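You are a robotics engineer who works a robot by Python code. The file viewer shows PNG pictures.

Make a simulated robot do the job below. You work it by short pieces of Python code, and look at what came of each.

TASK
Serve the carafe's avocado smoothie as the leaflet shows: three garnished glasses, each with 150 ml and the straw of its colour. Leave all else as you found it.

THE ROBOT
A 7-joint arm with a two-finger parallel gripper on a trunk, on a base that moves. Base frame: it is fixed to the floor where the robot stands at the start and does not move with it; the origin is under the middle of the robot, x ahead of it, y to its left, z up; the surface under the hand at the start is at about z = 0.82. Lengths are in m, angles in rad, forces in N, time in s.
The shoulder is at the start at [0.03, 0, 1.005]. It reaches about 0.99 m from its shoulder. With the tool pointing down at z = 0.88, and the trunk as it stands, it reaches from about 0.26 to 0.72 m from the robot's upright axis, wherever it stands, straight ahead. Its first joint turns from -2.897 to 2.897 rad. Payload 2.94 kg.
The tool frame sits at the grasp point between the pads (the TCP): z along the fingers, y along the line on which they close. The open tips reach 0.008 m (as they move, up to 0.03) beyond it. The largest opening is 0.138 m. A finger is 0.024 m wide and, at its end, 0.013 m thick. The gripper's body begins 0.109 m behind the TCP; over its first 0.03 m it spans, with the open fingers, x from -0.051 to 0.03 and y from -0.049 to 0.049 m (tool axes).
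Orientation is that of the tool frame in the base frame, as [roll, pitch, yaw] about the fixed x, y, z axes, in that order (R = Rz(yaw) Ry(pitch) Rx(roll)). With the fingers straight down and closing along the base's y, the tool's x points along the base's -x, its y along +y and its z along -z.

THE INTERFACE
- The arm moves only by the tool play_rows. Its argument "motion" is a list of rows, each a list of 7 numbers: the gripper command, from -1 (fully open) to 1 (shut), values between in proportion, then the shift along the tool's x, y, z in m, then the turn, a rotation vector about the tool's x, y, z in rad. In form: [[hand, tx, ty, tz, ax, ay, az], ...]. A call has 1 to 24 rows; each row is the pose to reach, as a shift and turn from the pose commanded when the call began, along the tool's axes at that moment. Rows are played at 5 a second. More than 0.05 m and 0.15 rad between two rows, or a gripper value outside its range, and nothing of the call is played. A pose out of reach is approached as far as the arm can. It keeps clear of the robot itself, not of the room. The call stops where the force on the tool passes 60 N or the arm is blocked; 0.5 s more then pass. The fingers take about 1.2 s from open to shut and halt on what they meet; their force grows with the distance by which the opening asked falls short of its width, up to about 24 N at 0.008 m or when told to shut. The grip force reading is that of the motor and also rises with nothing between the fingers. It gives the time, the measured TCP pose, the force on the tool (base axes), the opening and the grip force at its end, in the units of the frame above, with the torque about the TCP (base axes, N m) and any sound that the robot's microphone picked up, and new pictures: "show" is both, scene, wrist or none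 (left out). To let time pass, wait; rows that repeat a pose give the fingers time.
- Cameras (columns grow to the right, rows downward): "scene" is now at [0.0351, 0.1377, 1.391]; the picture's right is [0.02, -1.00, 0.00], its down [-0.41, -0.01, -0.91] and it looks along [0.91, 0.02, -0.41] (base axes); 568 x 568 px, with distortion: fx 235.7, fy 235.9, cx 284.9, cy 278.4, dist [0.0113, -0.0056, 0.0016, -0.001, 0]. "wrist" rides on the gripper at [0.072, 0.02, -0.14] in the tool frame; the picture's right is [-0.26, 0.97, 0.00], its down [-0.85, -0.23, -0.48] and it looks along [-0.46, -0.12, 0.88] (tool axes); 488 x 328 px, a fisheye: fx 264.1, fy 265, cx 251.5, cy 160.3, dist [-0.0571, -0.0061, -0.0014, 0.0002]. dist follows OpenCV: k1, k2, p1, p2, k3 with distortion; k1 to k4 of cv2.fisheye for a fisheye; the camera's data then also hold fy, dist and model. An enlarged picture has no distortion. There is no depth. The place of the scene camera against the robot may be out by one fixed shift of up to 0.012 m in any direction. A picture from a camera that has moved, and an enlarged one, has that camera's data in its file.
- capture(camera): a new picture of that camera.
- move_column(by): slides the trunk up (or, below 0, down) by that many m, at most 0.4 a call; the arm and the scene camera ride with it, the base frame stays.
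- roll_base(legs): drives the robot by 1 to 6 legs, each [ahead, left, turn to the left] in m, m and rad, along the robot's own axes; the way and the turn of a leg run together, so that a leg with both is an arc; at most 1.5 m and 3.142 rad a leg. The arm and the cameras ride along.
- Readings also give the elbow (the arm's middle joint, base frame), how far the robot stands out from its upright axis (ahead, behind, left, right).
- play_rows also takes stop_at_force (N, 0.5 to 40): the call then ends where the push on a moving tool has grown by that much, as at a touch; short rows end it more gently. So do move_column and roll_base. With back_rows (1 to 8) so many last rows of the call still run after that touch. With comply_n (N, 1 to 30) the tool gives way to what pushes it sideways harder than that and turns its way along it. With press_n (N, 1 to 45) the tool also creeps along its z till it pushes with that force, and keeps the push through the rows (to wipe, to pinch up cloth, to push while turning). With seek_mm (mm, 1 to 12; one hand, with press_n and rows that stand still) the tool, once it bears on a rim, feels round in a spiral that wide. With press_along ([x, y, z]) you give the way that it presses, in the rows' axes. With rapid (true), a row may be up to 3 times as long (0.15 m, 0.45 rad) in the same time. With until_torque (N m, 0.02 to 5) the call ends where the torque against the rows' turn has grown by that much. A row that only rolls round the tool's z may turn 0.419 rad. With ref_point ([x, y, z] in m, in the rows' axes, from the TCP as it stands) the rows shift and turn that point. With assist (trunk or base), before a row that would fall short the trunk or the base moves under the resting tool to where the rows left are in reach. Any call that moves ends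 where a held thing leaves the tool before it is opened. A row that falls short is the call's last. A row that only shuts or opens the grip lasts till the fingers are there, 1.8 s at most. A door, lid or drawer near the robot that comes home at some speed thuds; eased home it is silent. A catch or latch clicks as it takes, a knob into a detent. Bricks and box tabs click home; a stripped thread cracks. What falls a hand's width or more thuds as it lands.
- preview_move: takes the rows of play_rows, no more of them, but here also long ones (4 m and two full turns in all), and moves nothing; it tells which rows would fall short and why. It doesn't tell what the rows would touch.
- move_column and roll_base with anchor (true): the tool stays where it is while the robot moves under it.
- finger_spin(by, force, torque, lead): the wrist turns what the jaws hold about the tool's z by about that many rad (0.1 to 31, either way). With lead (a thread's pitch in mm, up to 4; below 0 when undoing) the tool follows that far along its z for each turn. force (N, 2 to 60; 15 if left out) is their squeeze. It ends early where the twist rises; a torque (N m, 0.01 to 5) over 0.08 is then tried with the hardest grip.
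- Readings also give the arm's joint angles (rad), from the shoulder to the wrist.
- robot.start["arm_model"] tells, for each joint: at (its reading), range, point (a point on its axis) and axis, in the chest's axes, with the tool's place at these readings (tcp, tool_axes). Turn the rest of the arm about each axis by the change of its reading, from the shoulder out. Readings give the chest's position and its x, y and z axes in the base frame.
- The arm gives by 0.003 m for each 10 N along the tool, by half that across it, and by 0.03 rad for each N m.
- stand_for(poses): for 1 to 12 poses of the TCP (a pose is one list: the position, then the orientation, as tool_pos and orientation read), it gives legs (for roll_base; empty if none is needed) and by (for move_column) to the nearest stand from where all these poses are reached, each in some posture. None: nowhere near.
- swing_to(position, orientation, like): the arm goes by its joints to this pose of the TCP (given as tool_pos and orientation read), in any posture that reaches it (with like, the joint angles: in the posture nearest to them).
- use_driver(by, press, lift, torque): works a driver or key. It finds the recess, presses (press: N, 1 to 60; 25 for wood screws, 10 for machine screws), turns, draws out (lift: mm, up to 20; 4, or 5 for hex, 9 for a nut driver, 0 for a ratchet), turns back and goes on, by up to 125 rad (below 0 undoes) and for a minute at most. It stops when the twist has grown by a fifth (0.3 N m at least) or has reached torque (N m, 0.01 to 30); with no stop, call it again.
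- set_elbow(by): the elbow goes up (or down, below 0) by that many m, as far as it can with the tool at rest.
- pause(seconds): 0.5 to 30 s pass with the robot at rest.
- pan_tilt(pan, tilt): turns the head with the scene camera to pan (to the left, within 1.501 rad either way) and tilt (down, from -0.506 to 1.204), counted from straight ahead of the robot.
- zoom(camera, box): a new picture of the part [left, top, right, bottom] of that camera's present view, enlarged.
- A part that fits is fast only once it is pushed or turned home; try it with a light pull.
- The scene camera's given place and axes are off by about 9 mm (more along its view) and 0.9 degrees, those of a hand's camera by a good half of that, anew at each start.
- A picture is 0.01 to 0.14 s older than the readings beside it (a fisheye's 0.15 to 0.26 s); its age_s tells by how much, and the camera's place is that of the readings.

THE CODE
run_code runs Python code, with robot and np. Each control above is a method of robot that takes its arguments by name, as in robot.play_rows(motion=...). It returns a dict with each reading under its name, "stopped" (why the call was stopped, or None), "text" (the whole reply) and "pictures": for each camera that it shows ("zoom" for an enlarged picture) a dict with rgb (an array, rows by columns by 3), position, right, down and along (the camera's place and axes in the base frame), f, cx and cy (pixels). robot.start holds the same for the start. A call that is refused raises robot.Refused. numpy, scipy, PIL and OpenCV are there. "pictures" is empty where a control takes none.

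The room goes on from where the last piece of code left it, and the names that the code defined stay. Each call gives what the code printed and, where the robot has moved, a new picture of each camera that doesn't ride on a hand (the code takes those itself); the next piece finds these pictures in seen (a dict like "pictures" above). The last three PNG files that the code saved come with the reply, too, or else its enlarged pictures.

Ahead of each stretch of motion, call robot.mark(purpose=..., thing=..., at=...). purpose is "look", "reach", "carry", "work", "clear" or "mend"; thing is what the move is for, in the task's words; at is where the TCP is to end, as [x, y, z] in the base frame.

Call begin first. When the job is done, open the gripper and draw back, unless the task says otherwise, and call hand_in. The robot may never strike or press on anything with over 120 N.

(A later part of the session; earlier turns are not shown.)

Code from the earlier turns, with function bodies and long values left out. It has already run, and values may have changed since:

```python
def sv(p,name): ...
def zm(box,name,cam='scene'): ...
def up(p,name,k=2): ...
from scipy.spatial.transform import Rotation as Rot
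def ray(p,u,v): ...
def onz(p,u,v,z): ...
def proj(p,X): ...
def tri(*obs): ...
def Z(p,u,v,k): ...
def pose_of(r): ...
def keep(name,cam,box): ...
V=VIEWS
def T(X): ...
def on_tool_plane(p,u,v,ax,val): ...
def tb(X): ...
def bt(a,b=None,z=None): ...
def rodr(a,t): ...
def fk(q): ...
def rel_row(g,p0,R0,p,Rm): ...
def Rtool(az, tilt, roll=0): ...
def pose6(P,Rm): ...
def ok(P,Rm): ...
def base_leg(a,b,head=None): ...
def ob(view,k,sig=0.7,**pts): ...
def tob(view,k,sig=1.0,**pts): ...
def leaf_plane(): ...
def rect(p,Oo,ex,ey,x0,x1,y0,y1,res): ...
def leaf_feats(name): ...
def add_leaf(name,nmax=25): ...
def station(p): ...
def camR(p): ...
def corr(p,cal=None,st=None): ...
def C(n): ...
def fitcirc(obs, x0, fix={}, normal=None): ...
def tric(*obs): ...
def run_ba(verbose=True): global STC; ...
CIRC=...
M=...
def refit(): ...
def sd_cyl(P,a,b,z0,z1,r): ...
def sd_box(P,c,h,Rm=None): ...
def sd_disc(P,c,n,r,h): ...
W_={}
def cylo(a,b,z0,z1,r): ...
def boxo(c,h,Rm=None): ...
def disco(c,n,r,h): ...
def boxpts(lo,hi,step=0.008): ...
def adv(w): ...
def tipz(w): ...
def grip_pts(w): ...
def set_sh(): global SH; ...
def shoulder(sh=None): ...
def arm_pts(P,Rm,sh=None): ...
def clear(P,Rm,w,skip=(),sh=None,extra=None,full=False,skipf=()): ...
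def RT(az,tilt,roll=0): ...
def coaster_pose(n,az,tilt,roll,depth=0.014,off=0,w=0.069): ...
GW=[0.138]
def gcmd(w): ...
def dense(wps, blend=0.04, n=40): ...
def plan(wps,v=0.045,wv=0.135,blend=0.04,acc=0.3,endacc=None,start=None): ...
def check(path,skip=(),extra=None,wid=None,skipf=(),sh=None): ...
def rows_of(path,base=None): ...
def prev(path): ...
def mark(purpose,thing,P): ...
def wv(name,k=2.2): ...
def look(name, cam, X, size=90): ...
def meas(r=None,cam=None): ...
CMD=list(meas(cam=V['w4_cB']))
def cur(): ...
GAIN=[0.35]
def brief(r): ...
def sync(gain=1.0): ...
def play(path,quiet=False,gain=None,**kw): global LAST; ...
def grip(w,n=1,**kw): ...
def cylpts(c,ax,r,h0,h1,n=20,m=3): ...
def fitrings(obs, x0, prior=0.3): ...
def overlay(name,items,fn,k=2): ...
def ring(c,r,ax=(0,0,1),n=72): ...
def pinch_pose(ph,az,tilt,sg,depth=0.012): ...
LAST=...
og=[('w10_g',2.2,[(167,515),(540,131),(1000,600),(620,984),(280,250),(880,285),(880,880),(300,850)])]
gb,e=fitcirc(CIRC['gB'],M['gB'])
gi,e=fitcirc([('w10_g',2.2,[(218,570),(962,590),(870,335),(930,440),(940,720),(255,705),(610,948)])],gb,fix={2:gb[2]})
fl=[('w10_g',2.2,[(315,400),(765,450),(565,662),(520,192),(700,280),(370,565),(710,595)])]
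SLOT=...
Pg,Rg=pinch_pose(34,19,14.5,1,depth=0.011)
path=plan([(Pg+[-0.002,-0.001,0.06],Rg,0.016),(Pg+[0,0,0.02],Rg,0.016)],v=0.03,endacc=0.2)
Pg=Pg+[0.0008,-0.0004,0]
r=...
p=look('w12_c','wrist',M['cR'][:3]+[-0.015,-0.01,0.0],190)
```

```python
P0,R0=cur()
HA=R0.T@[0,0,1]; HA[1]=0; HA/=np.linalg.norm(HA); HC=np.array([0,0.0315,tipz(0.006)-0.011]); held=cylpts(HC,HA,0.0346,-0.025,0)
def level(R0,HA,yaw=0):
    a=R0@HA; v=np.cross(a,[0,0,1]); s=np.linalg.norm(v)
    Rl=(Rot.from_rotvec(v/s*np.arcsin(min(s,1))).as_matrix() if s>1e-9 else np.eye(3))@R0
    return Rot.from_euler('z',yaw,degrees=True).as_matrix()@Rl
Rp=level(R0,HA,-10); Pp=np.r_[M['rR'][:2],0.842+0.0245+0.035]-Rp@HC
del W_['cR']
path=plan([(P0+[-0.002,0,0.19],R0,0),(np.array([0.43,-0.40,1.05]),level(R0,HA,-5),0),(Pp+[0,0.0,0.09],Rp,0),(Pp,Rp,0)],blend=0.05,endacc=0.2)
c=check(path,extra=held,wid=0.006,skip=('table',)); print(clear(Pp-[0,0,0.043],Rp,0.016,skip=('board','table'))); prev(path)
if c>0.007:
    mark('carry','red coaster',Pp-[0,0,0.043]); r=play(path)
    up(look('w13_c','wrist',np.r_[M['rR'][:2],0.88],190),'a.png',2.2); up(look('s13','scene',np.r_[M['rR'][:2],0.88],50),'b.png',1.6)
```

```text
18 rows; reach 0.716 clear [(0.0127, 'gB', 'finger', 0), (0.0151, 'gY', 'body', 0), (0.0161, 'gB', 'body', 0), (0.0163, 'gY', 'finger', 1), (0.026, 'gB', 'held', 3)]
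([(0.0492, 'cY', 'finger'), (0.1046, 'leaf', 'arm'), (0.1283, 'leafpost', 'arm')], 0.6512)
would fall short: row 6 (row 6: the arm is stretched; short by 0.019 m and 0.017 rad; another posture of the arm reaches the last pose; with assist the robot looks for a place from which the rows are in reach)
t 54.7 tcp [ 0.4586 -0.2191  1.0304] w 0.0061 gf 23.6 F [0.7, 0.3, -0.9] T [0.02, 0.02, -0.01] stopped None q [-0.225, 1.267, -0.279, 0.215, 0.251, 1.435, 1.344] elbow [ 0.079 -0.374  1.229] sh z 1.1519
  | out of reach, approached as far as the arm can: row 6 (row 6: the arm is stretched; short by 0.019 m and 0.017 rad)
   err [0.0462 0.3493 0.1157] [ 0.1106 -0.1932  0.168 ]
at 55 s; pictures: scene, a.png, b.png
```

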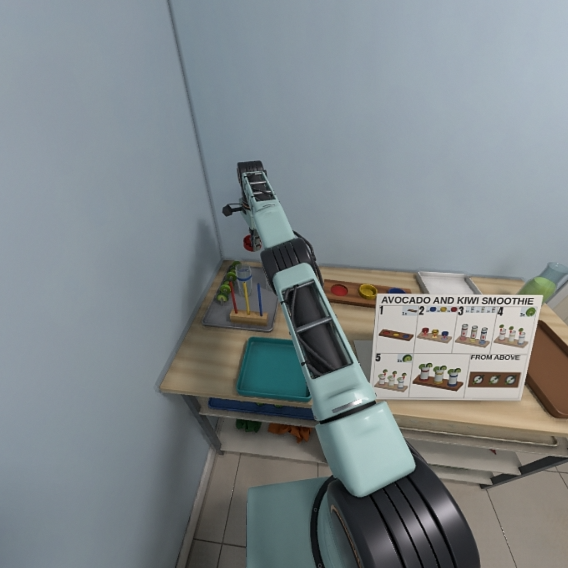

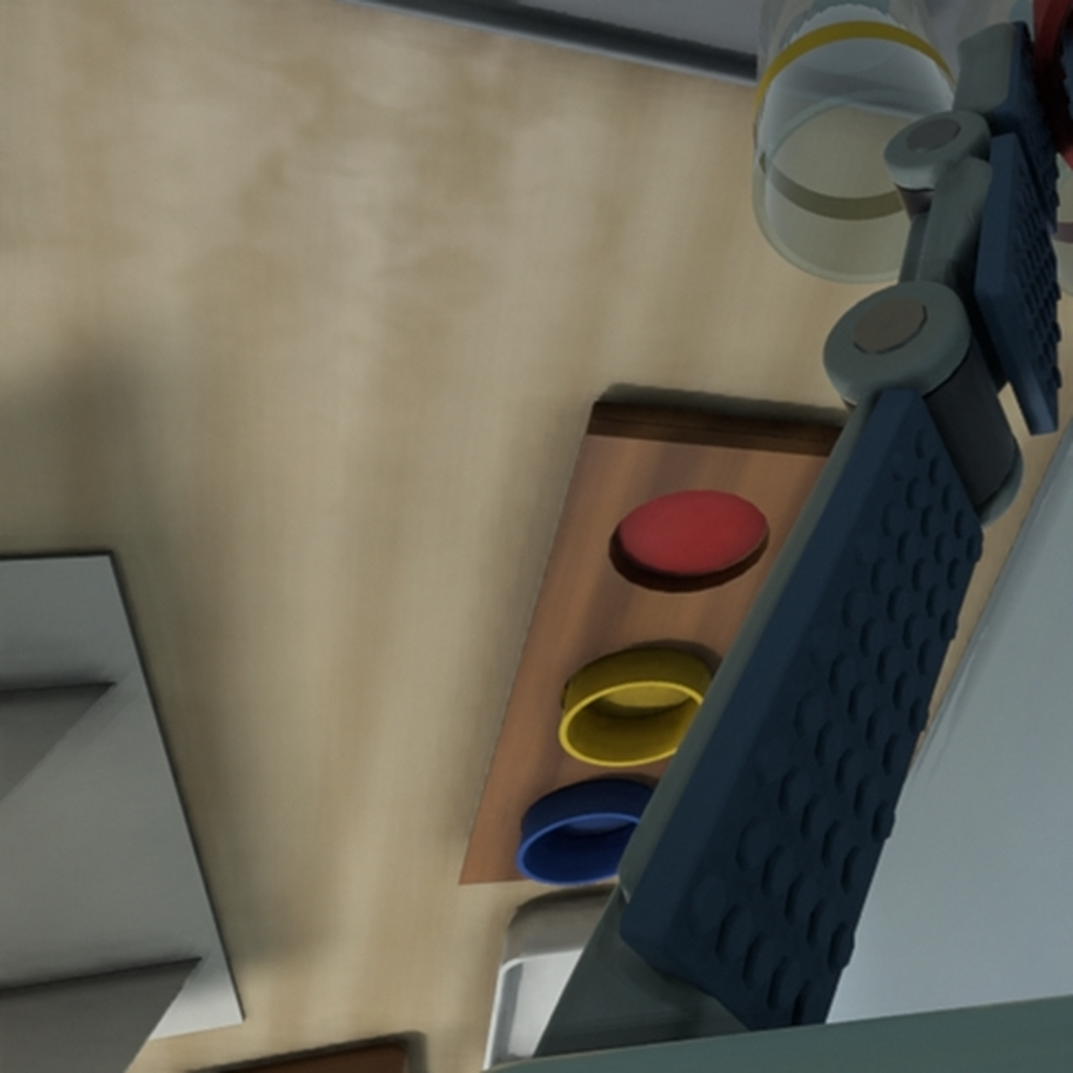

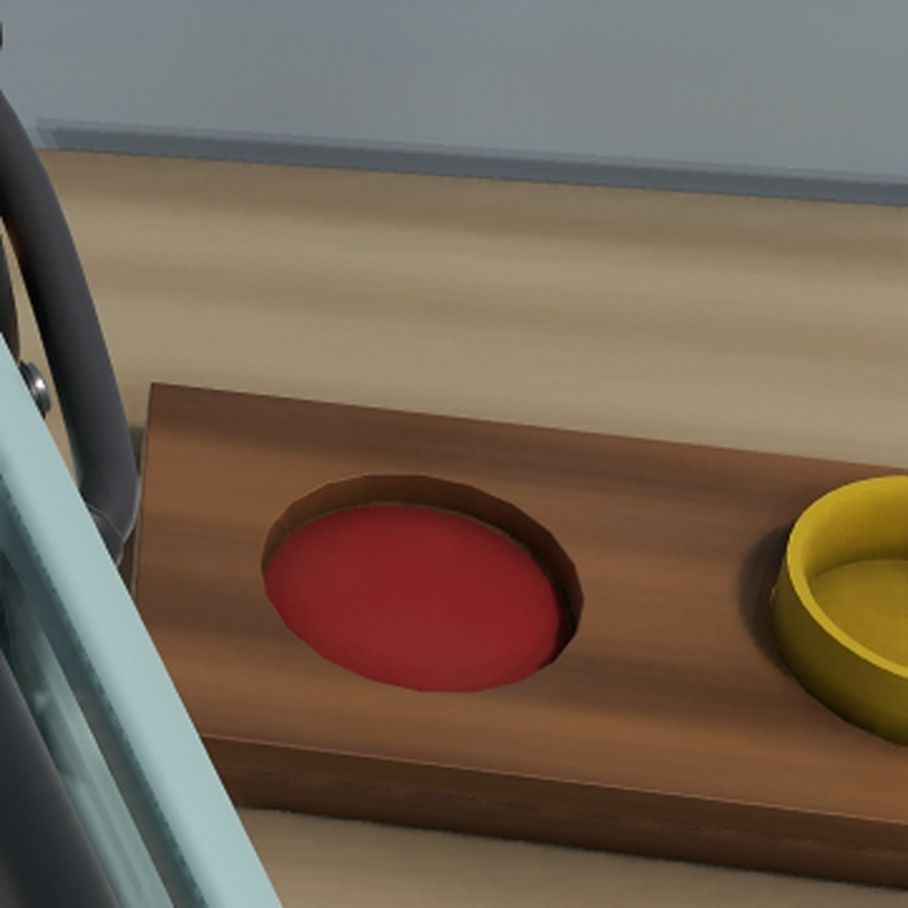

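```python
sync(1.0)
def play(path,quiet=False,gain=None,pv=True,**kw):
    global LAST
    nch=int(np.ceil(len(path)/24)); sz=int(np.ceil(len(path)/nch)); bad=False
    for i in range(0,len(path),sz):
        ch=path[i:i+sz]; rows=rows_of(ch)
        if pv:
            t=robot.preview_move(motion=rows)['text']
            if 'every row' not in t: raise RuntimeError('preview: '+t)
        r=robot.play_rows(motion=rows,**kw); LAST=r; GW[0]=ch[-1][2]; set_sh()
        CMD[0],CMD[1]=ch[-1][0].copy(),ch[-1][1].copy()
        bad=bool(r['stopped']) or 'out of reach' in r['text']
        if bad: break
    P,Rm=meas(); e=P-path[-1][0]
    if bad: sync(1.0)
    else:
        g=GAIN[0] if gain is None else gain
        if g>0: sync(g)
    if not quiet or bad:
        brief(r); print('   err',e,Rot.from_matrix(Rm@path[-1][1].T).as_rotvec())
    return r
P0,R0=cur(); up(look('w13_h','wrist',P0+R0@HC,165),'a.png',2.2); up(look('s13_h','scene',P0+R0@HC,45),'b.png',1.6)
```

```text
at 55 s; pictures: a.png, b.png
```

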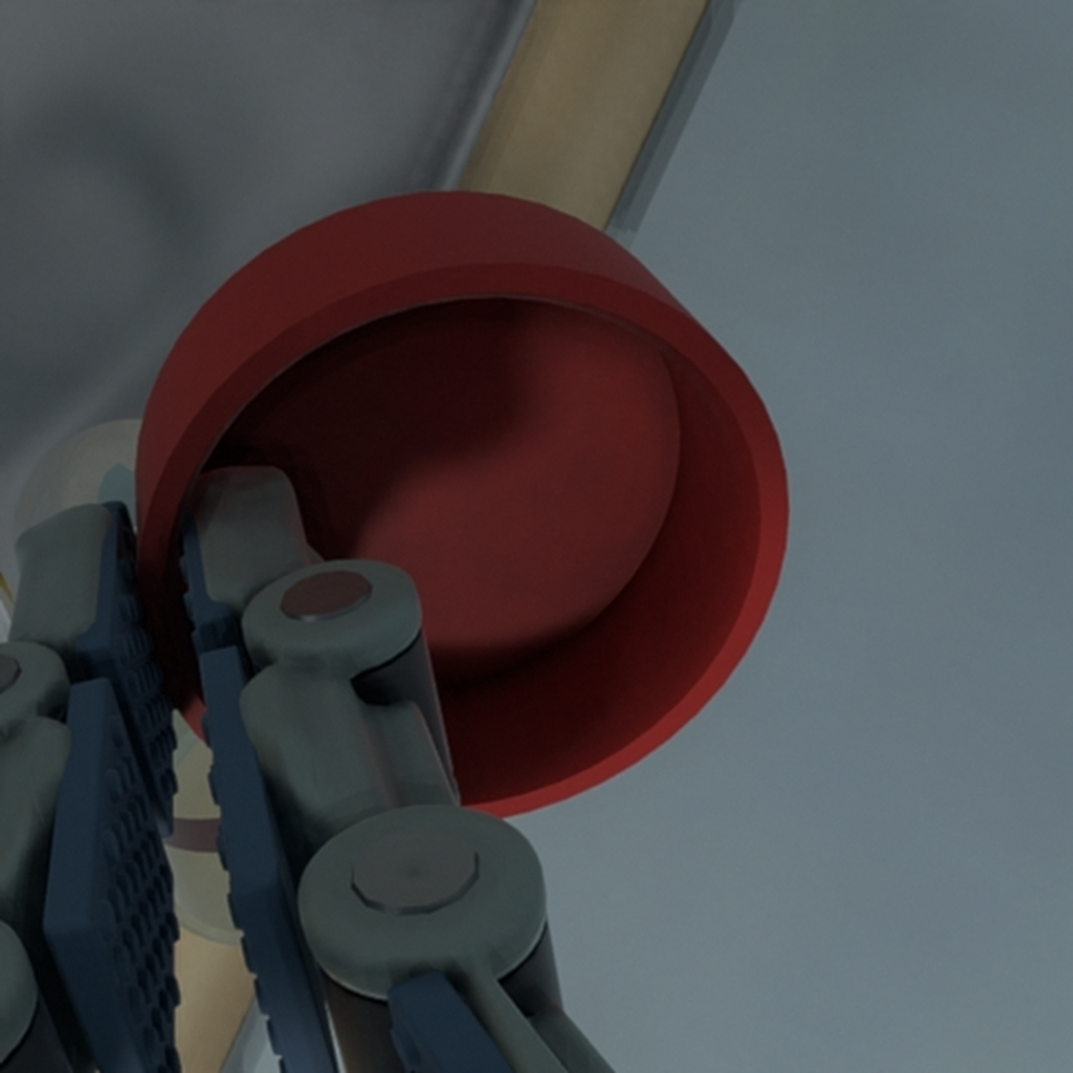

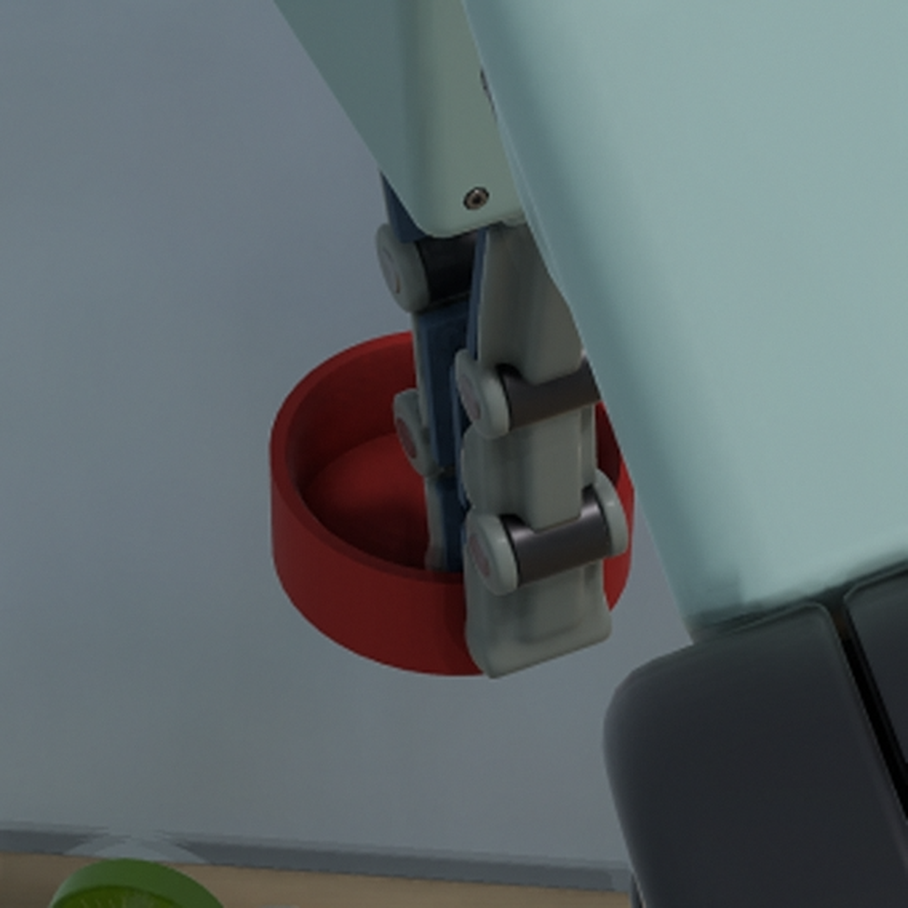

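```python
Pm,Rm_=meas(cam=V['w13_h'])
wr=[(789,510),(500,263),(300,320),(700,320),(720,690),(500,818),(620,770)]
o=[('w13_h',2.2,wr,0.0346,0),('w13_h',2.2,[(460,191),(300,228),(180,340),(580,220)],0.0346,-0.0245),('w13_h',2.2,[(680,440),(600,615),(470,678)],0.0305,-0.021)]
os_=[('s13_h',1.6,[(271,450),(330,357),(405,333),(300,520),(400,577)],0.0346,0),('s13_h',1.6,[(275,575),(350,648),(440,675)],0.0346,-0.0245)]
for oo in (o+os_,o):
    x,sd,e=fitrings(oo,Pm+Rm_@HC,prior=1); ax=np.r_[x[3:],1]; ax/=np.linalg.norm(ax); print(x,sd,e,'in tool',Rm_.T@(x[:3]-Pm),Rm_.T@ax)
print('assumed',HC,HA)
HC=Rm_.T@(x[:3]-Pm); HA=Rm_.T@ax; held=cylpts(HC,HA,0.0346,-0.025,0)
P0,R0=cur(); Rp=level(R0,HA,-10); Pp=np.r_[M['rR'][:2],0.842+0.0245+0.025]-Rp@HC
path=plan([(np.array([0.42,-0.40,1.035]),level(R0,HA,-5),0),(Pp+[0,0.0,0.09],Rp,0),(Pp,Rp,0)],blend=0.05,endacc=0.2)
c=check(path,extra=held,wid=0.006,skip=('table',))
print('finger above board when seated',(grip_pts(0.006)@Rp.T+Pp)[:,2].min()-0.032-0.842)
if c>0.012:
    r=play(path)
    up(look('w14_c','wrist',np.r_[M['rR'][:2],0.87],180),'a.png',2.2); up(look('s14','scene',np.r_[M['rR'][:2],0.87],45),'b.png',1.6)
```

```text
[ 0.4853 -0.2027  1.0266 -0.1854 -0.1519] [0.0003 0.0001 0.0002 0.0044 0.0062] 1.36 in tool [-0.0007  0.0303  0.0107] [-0.0883 -0.0121 -0.996 ]
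[ 0.486  -0.2028  1.0261 -0.1771 -0.1445] [0.0004 0.0002 0.0005 0.0101 0.009 ] 1.25 in tool [-0.0012  0.0306  0.0114] [-0.0871 -0.0016 -0.9962]
assumed [0.     0.0315 0.0132] [-0.0688  0.     -0.9976]
14 rows; reach 0.7109 clear [(0.0255, 'board', 'held', 13), (0.0367, 'board', 'finger', 13), (0.0381, 'gY', 'held', 1), (0.0418, 'cY', 'held', 13), (0.0424, 'gR', 'held', 1)]
finger above board when seated 0.0036511180408521637
t 57.9 tcp [ 0.4145 -0.5657  0.9026] w 0.0061 gf 22.9 F [0.0, -0.1, -0.6] T [-0.05, 0.07, 0.01] stopped None q [0.066, 1.061, -0.398, 1.04, 0.311, 1.054, 0.932] elbow [ 0.085 -0.477  1.299] sh z 1.1541
   err [ 0.0018  0.0011 -0.0003] [ 0.0003 -0.0024  0.0002]
at 58 s; pictures: scene, a.png, b.png
```

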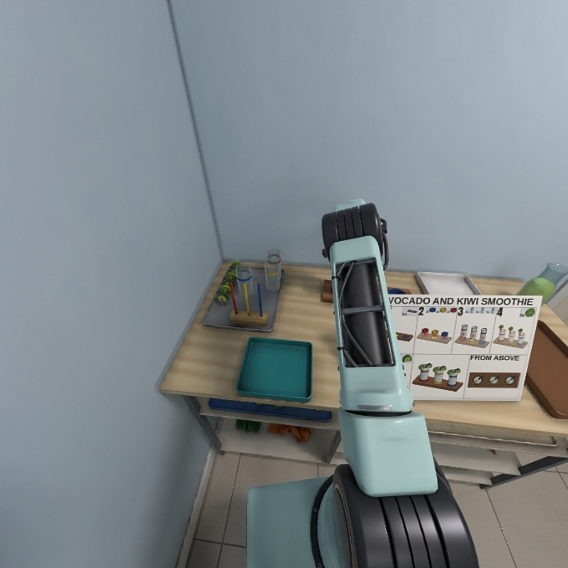

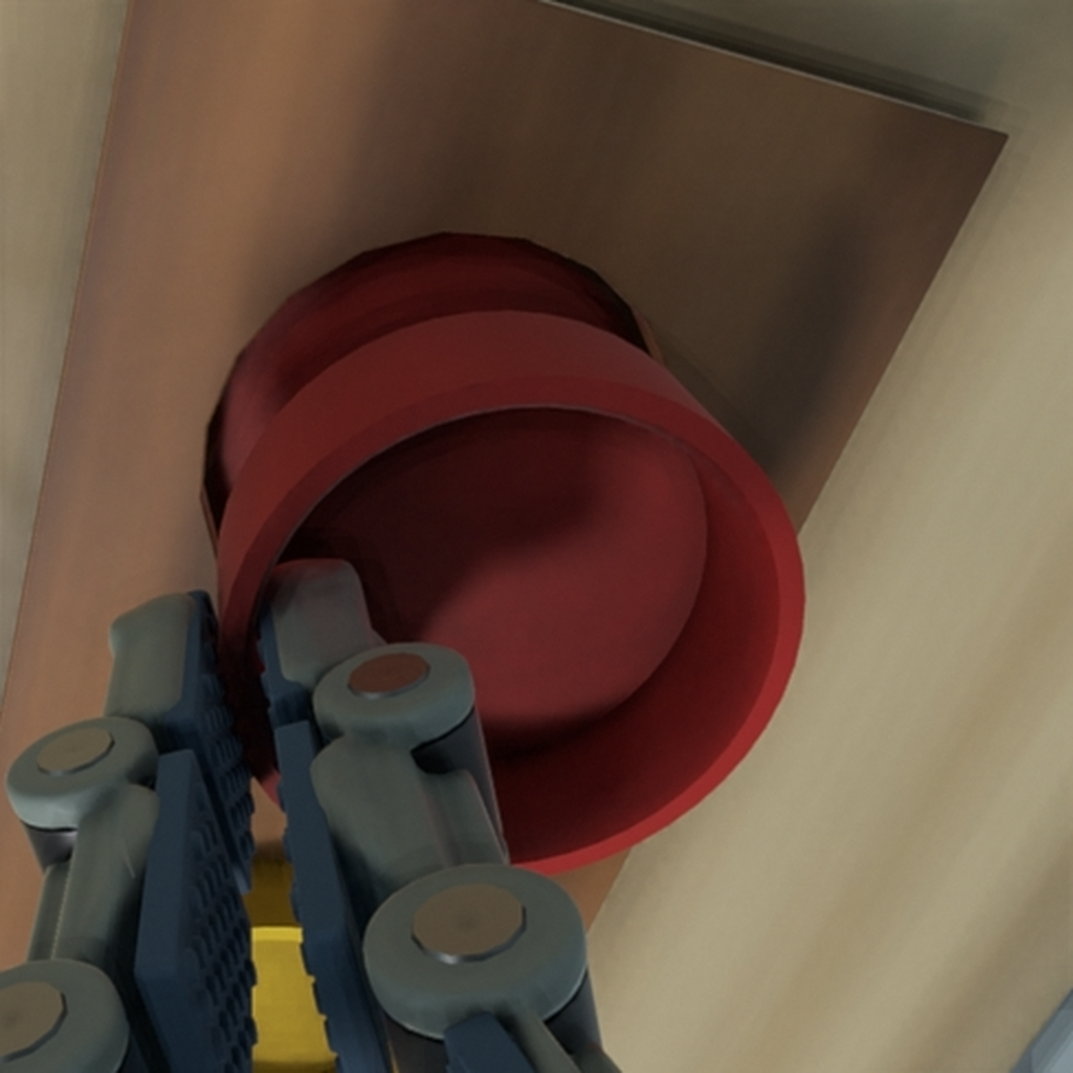

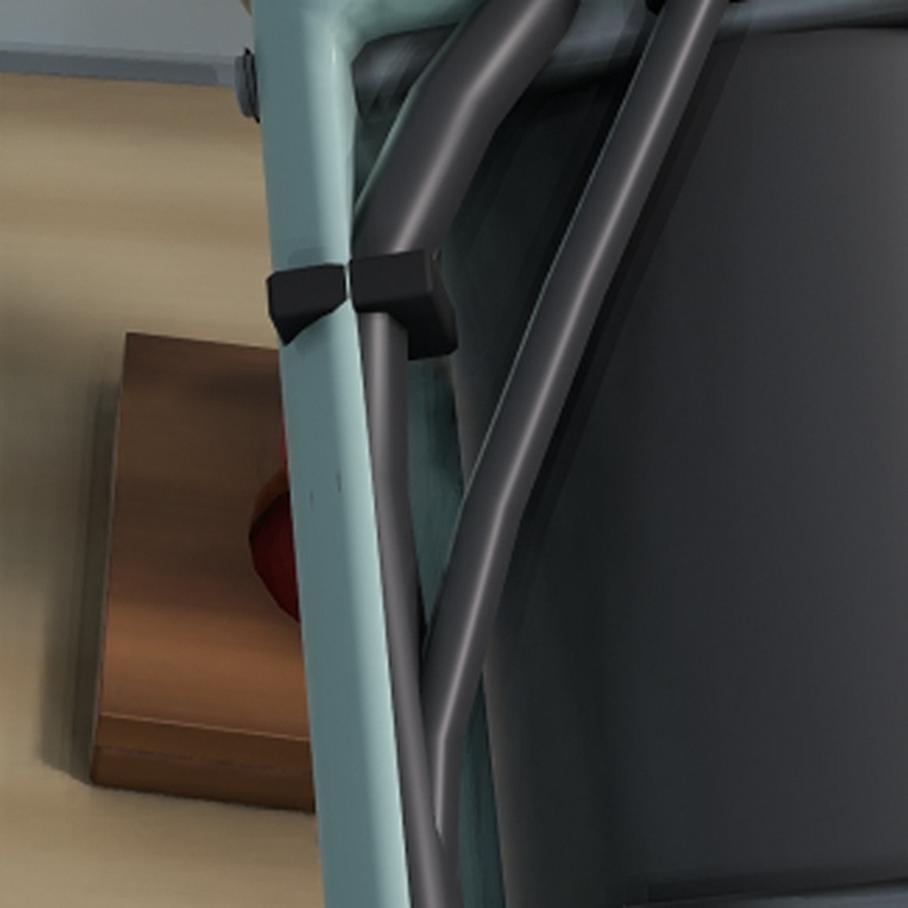

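```python
o=[('w14_c',2.2,[(805,595),(545,377),(360,425),(735,435),(740,760),(540,875),(650,835)],0.0346,0),('w14_c',2.2,[(497,310),(355,350),(260,440),(610,333)],0.0346,-0.0245),('w14_c',2.2,[(707,525),(635,695),(510,752)],0.0305,-0.021)]
x,sd,e=fitrings(o,np.r_[M['rR'][:2],0.89],prior=0.03); print(x,sd,e)
rr=[('w14_c',2.2,[(442,232),(525,239),(364,252),(292,296),(237,356),(207,425),(201,498),(593,271),(643,322)])]
g,e=fitcirc(rr,M['rR'],fix={3:0.0357}); print(g,e,fitcirc(rr,M['rR'],fix={2:0.842}))
bot=x[:3]-0.0245*np.r_[x[3:],1]
d=g[:3]-bot; d[2]+=0.003; print(d)
P0,R0=cur()
r=play(plan([(P0+d*[1,1,0.5],R0,0),(P0+d,R0,0)],v=0.02,endacc=0.2),gain=0)
up(look('w14_c2','wrist',np.r_[M['rR'][:2],0.86],170),'a.png',2.2)
```

```text
[ 0.4427 -0.5553  0.8907 -0.0163 -0.0015] [0.0003 0.0002 0.0005 0.0097 0.0078] 1.22
[ 0.4418 -0.5531  0.8419  0.0357] 8e-05 (array([ 0.4418, -0.553 ,  0.842 ,  0.0357]), 8e-05)
[-0.0013  0.0022 -0.0213]
t 59.3 tcp [ 0.4134 -0.565   0.8822] w 0.0061 gf 23.0 F [-0.4, -0.3, -0.3] T [0.02, -0.01, -0.01] stopped None q [0.068, 1.091, -0.391, 1.044, 0.316, 1.021, 0.932] elbow [ 0.085 -0.478  1.29 ] sh z 1.1541
   err [ 0.0016 -0.0006  0.0008] [ 0.001  -0.0007  0.0006]
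at 59 s; pictures: scene, a.png
```

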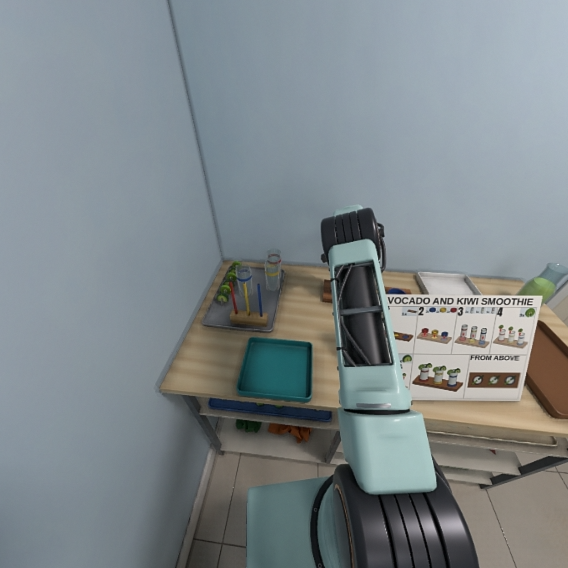

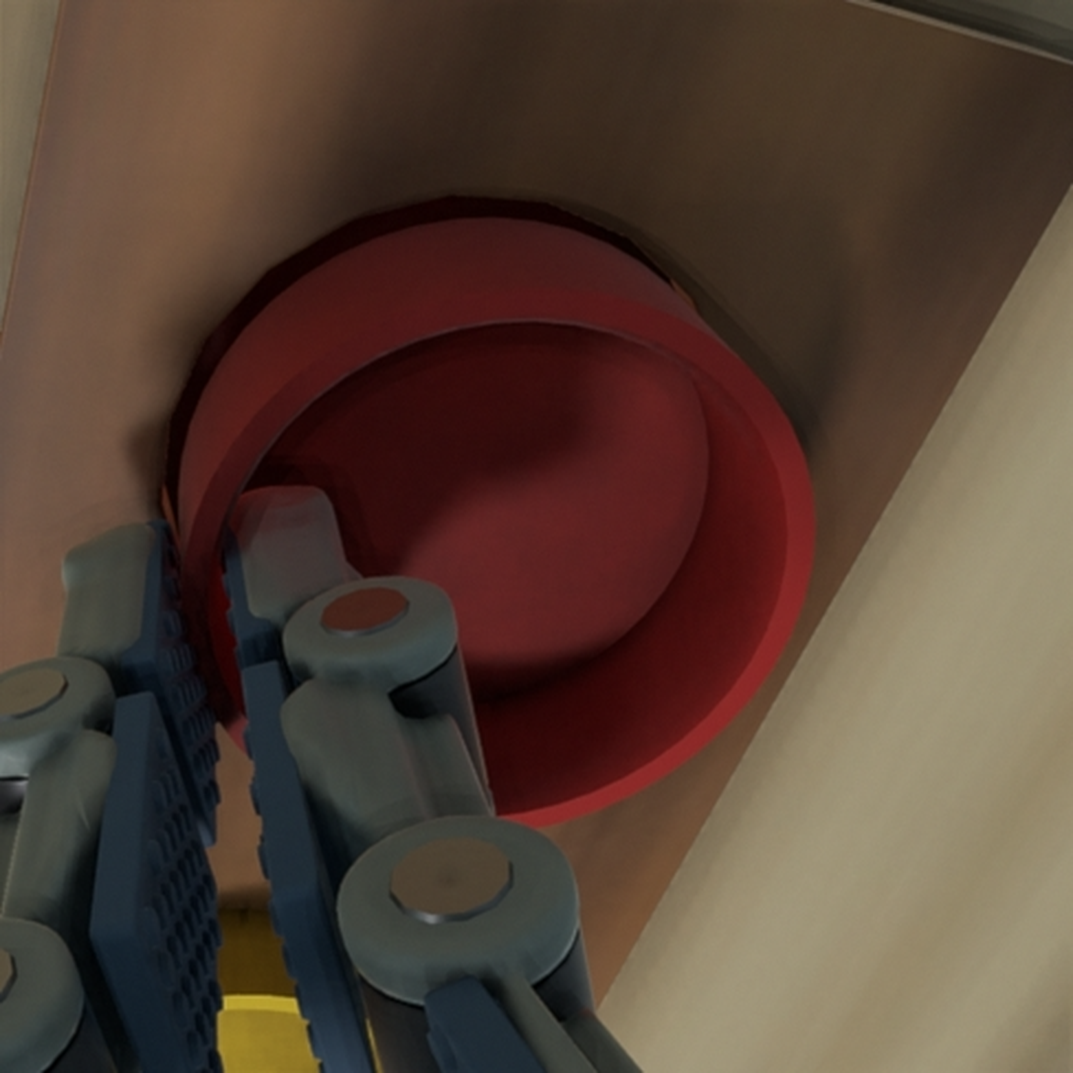

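```python
o=[('w14_c2',2.2,[(815,530),(535,289),(340,340),(740,355),(745,705),(530,826),(650,785)],0.0346,0),('w14_c2',2.2,[(483,218),(330,262),(215,370),(610,245)],0.0346,-0.0245),('w14_c2',2.2,[(708,460),(635,625),(500,698)],0.0305,-0.021)]
x,sd,e=fitrings(o,np.r_[M['rR'][:2],0.87],prior=0.03); print(x,sd,e)
g,e=fitcirc([('w14_c2',2.2,[(448,195),(552,204),(353,220),(268,270),(205,340),(168,420),(162,505),(635,243),(692,300)])],M['rR'],fix={3:0.0357}); print(g,e)
d=g[:3]-(x[:3]-0.0245*np.r_[x[3:],1]); print(d); d[2]=0
P0,R0=cur()
r=play([(P0+d+[0,0,-0.003*i],R0,0) for i in range(0,6)],gain=0,stop_at_force=6)
print('went down',P0[2]-meas()[0][2], 'coaster top',(meas()[0]+meas()[1]@HC)[2])
```

```text
[ 0.4412 -0.5535  0.8716 -0.0039  0.003 ] [0.0003 0.0002 0.0005 0.0096 0.0077] 0.91
[ 0.4401 -0.553   0.8447  0.0357] 5e-05
[-0.0012  0.0006 -0.0024]
t 61.0 tcp [ 0.4123 -0.5646  0.8765] w 0.0061 gf 23.5 F [-0.2, 0.1, -0.2] T [0.0, -0.02, -0.01] stopped stopped in row 6: the force on the tool changed by as much as was asked; the commanded pose now lies on the row's line, as far along as the tool got q [0.066, 1.093, -0.389, 1.056, 0.318, 1.004, 0.932] elbow [ 0.087 -0.476  1.289] sh z 1.154
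  | stopped in row 6: the force on the tool changed by as much as was asked; the commanded pose now lies on the row's line, as far along as the tool got
   err [ 0.0017 -0.0007  0.0101] [ 0.0002 -0.003   0.0003]
went down 0.004857541163270751 coaster top 0.8653038858909023
at 61 s; pictures: scene
```

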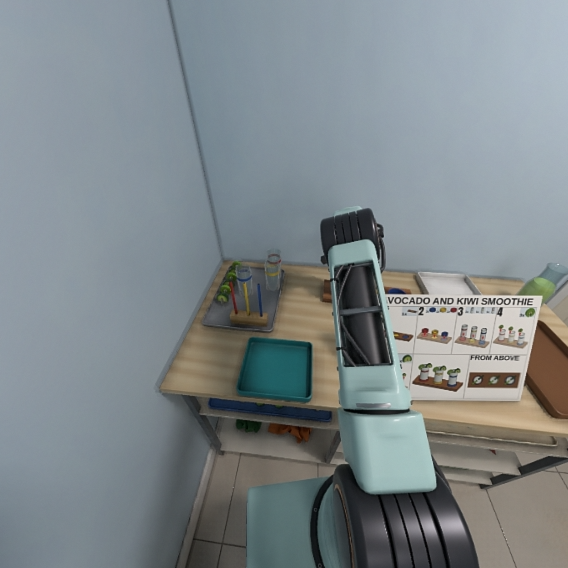

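```python
up(look('w14_c3','wrist',np.r_[M['rR'][:2],0.86],170),'a.png',2.2)
```

```text
at 61 s; pictures: a.png
```

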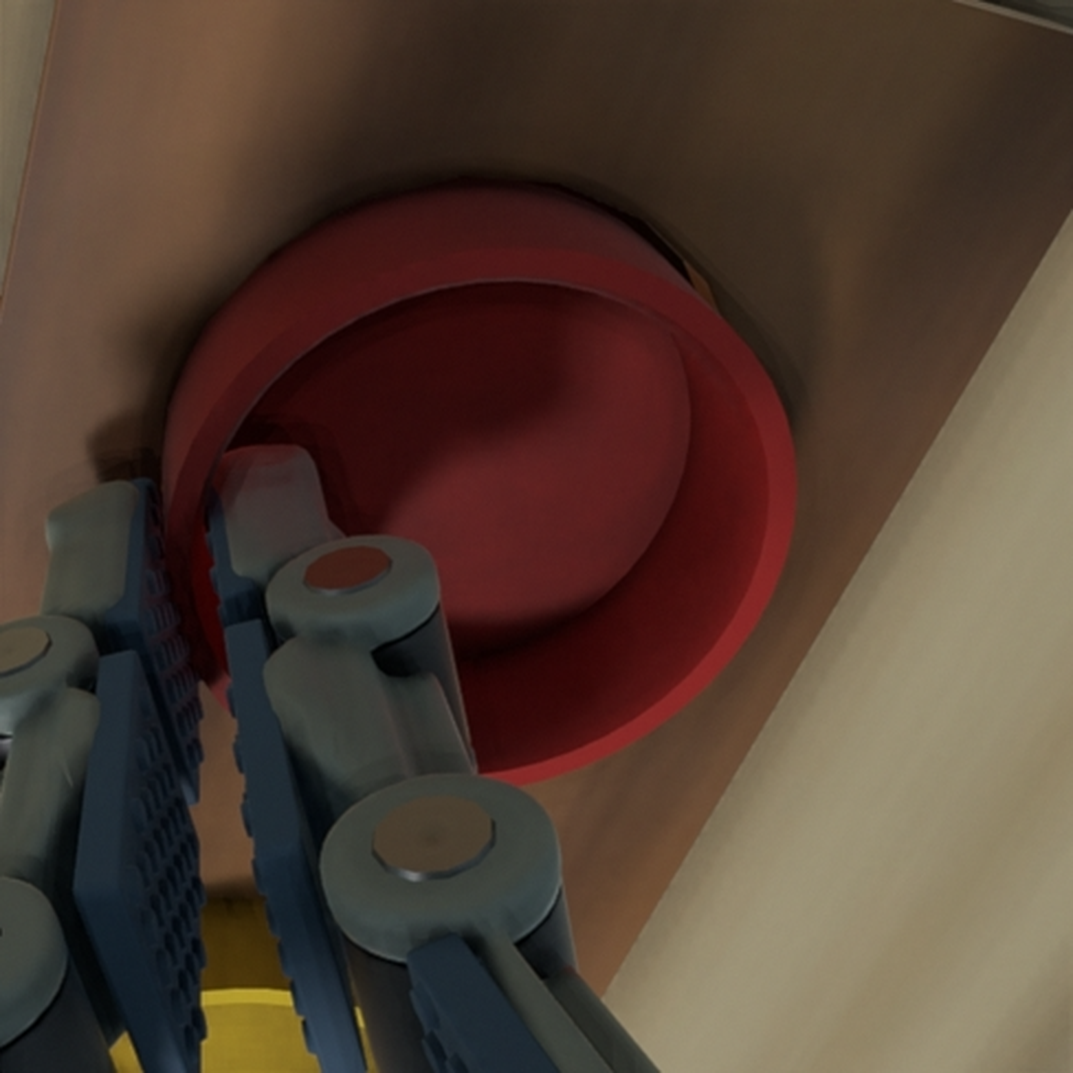

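```python
P0,R0=cur(); d=np.array([0.0017,0.0002,0])
r=play([(P0+d*0.7+[0,0,0.0015],R0,0),(P0+d+[0,0,0.0015],R0,0)]+[(P0+d+[0,0,-0.0025*i],R0,0) for i in range(0,6)],gain=0,stop_at_force=6)
print('went down',P0[2]-meas()[0][2], 'coaster top',(meas()[0]+meas()[1]@HC)[2])
up(look('w14_c4','wrist',np.r_[M['rR'][:2],0.86],170),'a.png',2)
```

```text
t 63.1 tcp [ 0.4134 -0.5639  0.8713] w 0.0061 gf 23.5 F [-0.2, 0.9, 2.1] T [0.03, 0.01, 0.0] stopped stopped in row 8: the force on the tool changed by as much as was asked; the commanded pose now lies on the row's line, as far along as the tool got q [0.068, 1.107, -0.386, 1.044, 0.318, 1.004, 0.934] elbow [ 0.087 -0.476  1.286] sh z 1.154
  | stopped in row 8: the force on the tool changed by as much as was asked; the commanded pose now lies on the row's line, as far along as the tool got
   err [-0.0005  0.0009  0.008 ] [0.0012 0.0012 0.0006]
went down 0.004520499106846598 coaster top 0.8600611915824079
at 63 s; pictures: scene, a.png
```

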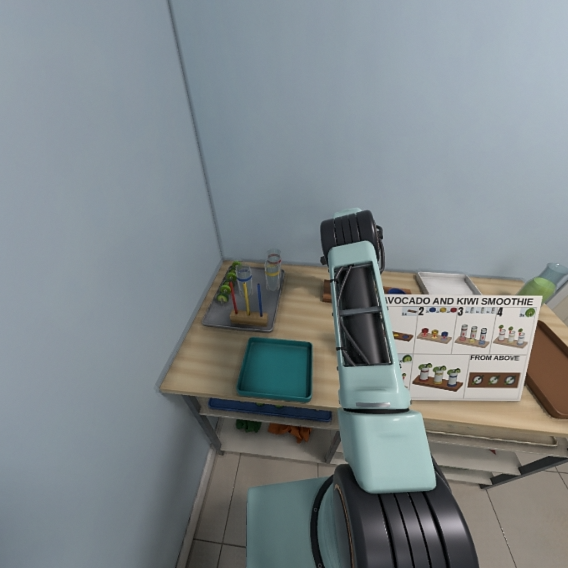

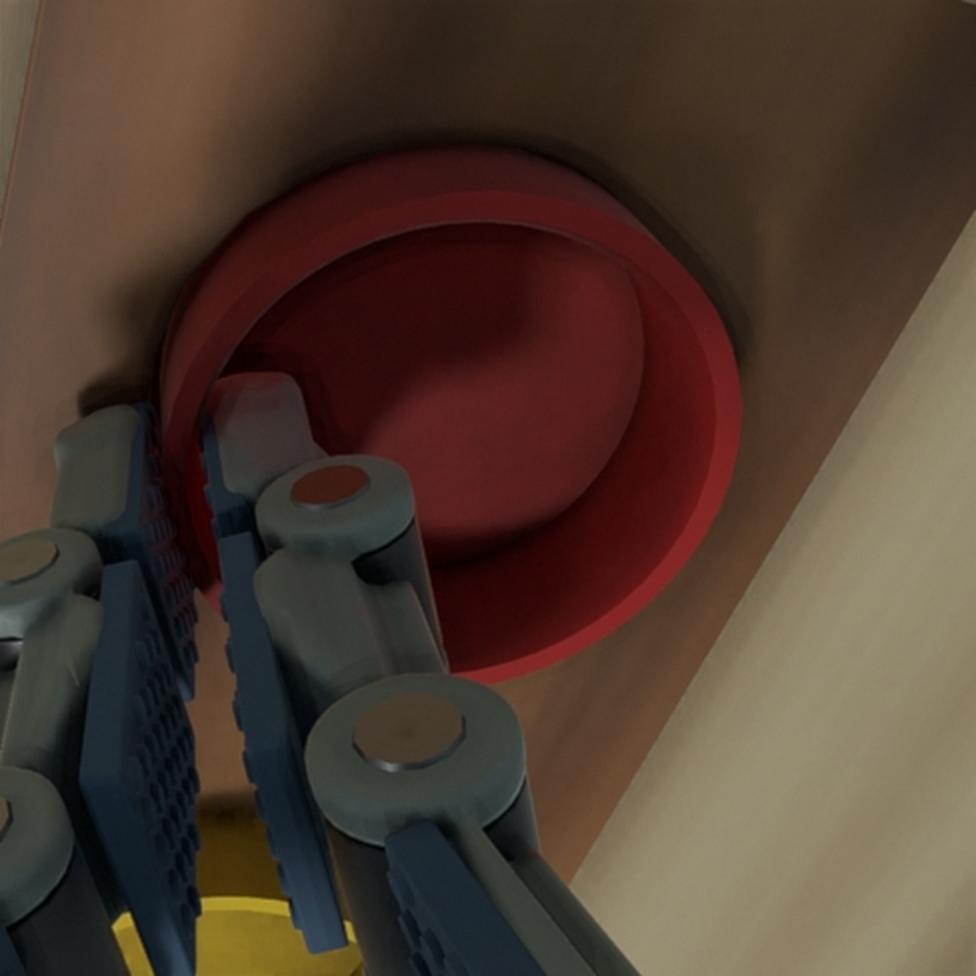

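```python
W_['cR']=cylo(0.442,-0.554,0.83,0.859,0.0346)
CO={'R':np.array([0.4420,-0.5540,0.859]),'Y':np.array([0.4340,-0.6660,0.859]),'B':np.array([0.4250,-0.7775,0.859])}
for n in ['gY','gR']:
    M[n],e=fitcirc(CIRC[n],M[n],fix={2:0.9555}); print(n,M[n],e); W_[n]=cylo(M[n][0],M[n][1],0.82,0.9555,0.0288)
def glass_pose(c,az,tilt,roll=0,depth=0.035):
    Rm=RT(az,tilt,roll); return np.array([c[0],c[1],c[2]-depth])-Rm[:,2]*(tipz(0.057)-0.008),Rm
for n,skip in [('gB',('gB',)),('gY',('gB','gY')),('gR',('gB','gY','gR'))]:
    res=[]
    for az in range(-10,75,10):
        for tilt in (10,15,20,25,30,35):
            P,Rm=glass_pose(M[n],az,tilt,depth=0.028)
            if arm_pts(P+[0,0,0.06],Rm)[2]>0.695: continue
            c,d=clear(P,Rm,0.08,skip=skip+('table',)); res.append((c[0][0],az,tilt,d,c))
    res.sort(reverse=True); print(n)
    for x in res[:5]: print('  ',x)
for tl in (15,20,25,30):
    P,Rm=glass_pose(np.r_[CO['B'][:2],0.968],-15,tl,depth=0.028); print(tl,clear(P,Rm,0.08,skip=('cB',)),arm_pts(P+[0,0,0.06],Rm)[2])
```

```text
gY [ 0.4485 -0.2795  0.9555  0.0284] 0.00022
gR [ 0.5221 -0.2773  0.9555  0.0287] 0.00044
gB
   (0.0343, -10, 15, 0.6734, [(0.0343, 'gY', 'finger'), (0.0401, 'sR', 'body'), (0.0458, 'a2', 'finger')])
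   (0.0328, 70, 15, 0.6786, [(0.0328, 'gY', 'finger'), (0.0586, 'gR', 'finger'), (0.063, 'a1', 'finger')])
   (0.0308, -10, 20, 0.6548, [(0.0308, 'sR', 'body'), (0.0342, 'gY', 'finger'), (0.0449, 'a2', 'finger')])
   (0.0293, 70, 20, 0.6619, [(0.0293, 'gY', 'finger'), (0.0572, 'gR', 'finger'), (0.0638, 'a1', 'finger')])
   (0.0275, 0, 15, 0.6658, [(0.0275, 'gY', 'finger'), (0.0325, 'sR', 'body'), (0.046, 'k1', 'finger')])
gY
   (0.0428, 0, 10, 0.6845, [(0.0428, 'gR', 'finger'), (0.0748, 'sB', 'body'), (0.0762, 'sY', 'body')])
   (0.0425, 0, 15, 0.6608, [(0.0425, 'gR', 'finger'), (0.0593, 'sB', 'body'), (0.0613, 'sY', 'body')])
   (0.0424, 0, 20, 0.6377, [(0.0424, 'gR', 'finger'), (0.0446, 'sB', 'body'), (0.0474, 'sY', 'body')])
   (0.0381, 10, 10, 0.6823, [(0.0381, 'gR', 'finger'), (0.071, 'sB', 'body'), (0.081, 'sY', 'body')])
   (0.0378, 10, 15, 0.6575, [(0.0378, 'gR', 'finger'), (0.0555, 'sB', 'body'), (0.069, 'sY', 'body')])
gR
   (0.0905, 0, 25, 0.6847, [(0.0905, 'wallB', 'finger'), (0.0977, 'sB', 'body'), (0.0981, 'sY', 'body')])
   (0.0817, 0, 30, 0.6631, [(0.0817, 'sB', 'body'), (0.0824, 'sY', 'body'), (0.0905, 'wallB', 'finger')])
   (0.0815, 10, 25, 0.6796, [(0.0815, 'wallB', 'finger'), (0.0941, 'sB', 'body'), (0.1039, 'sY', 'body')])
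   (0.0815, -10, 30, 0.6744, [(0.0815, 'wallB', 'finger'), (0.0859, 'sY', 'body'), (0.0878, 'sB', 'body')])
   (0.0783, 10, 30, 0.6568, [(0.0783, 'sB', 'body'), (0.0815, 'wallB', 'finger'), (0.091, 'sY', 'body')])
15 ([(0.0759, 'cY', 'finger'), (0.0831, 'leafpost', 'body'), (0.0902, 'board', 'finger')], 0.6498) 0.6587372306595154
20 ([(0.0691, 'leafpost', 'body'), (0.0751, 'cY', 'finger'), (0.0784, 'leaf', 'body')], 0.6252) 0.6337453805570993
25 ([(0.0538, 'leafpost', 'body'), (0.0686, 'leaf', 'body'), (0.0744, 'cY', 'finger')], 0.6012) 0.6091440842638894
30 ([(0.0399, 'leafpost', 'body'), (0.0644, 'leaf', 'body'), (0.0738, 'cY', 'finger')], 0.5782) 0.5851814848355725
at 63 s; pictures: none, as the robot has not moved
```

```python
P0,R0=cur(); mark('clear','red coaster',P0+[0,0,0.06])
r=play([(P0+[0,0,0.0005],R0,0.016),(P0+[0,0,0.001],R0,0.016),(P0+[0,0,0.002],R0,0.016)],gain=0,quiet=True); print(r['width'])
Pg,Rg=glass_pose(M['gB'],-5,15,depth=0.028)
path=plan([(P0+[0,0,0.05],R0,0.016),(np.array([0.39,-0.42,1.04]),RT(-35,8),0.06),(Pg+[-0.005,0,0.12],Rg,0.082),(Pg,Rg,0.082)],blend=0.05,endacc=0.15)
c=check(path,skip=('table','board','cR'))
if c>0.008:
    mark('reach','blue glass',Pg); r=play(path,gain=0.6)
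    p=look('w15_g','wrist',M['gB'][:3]-[0,0,0.03],240)
    overlay('w15_g',[(ring(M['gB'],0.0288),(255,255,0)),(ring(M['gB'][:3]-[0,0,0.13],0.0288),(255,0,0))],'a.png',2.2); up(look('s15','scene',[0.43,-0.665,0.86],100),'b.png',1.6)
```

```text
0.016
18 rows; reach 0.6781 clear [(0.0121, 'gB', 'finger', 14), (0.0305, 'gY', 'finger', 17), (0.0346, 'sR', 'body', 17), (0.0527, 'cY', 'finger', 0), (0.0957, 'wallL', 'finger', 12)]
t 68.2 tcp [ 0.4005 -0.1754  0.9453] w 0.0816 gf 0.3 F [-0.3, 0.1, 1.2] T [0.02, 0.0, -0.01] stopped None q [-0.417, 1.063, -0.209, 0.881, 0.042, 0.995, 0.6] elbow [ 0.03  -0.322  1.299] sh z 1.1541
   err [ 0.0002  0.     -0.0003] [0.0006 0.0054 0.0036]
at 68 s; pictures: scene, a.png, b.png
```

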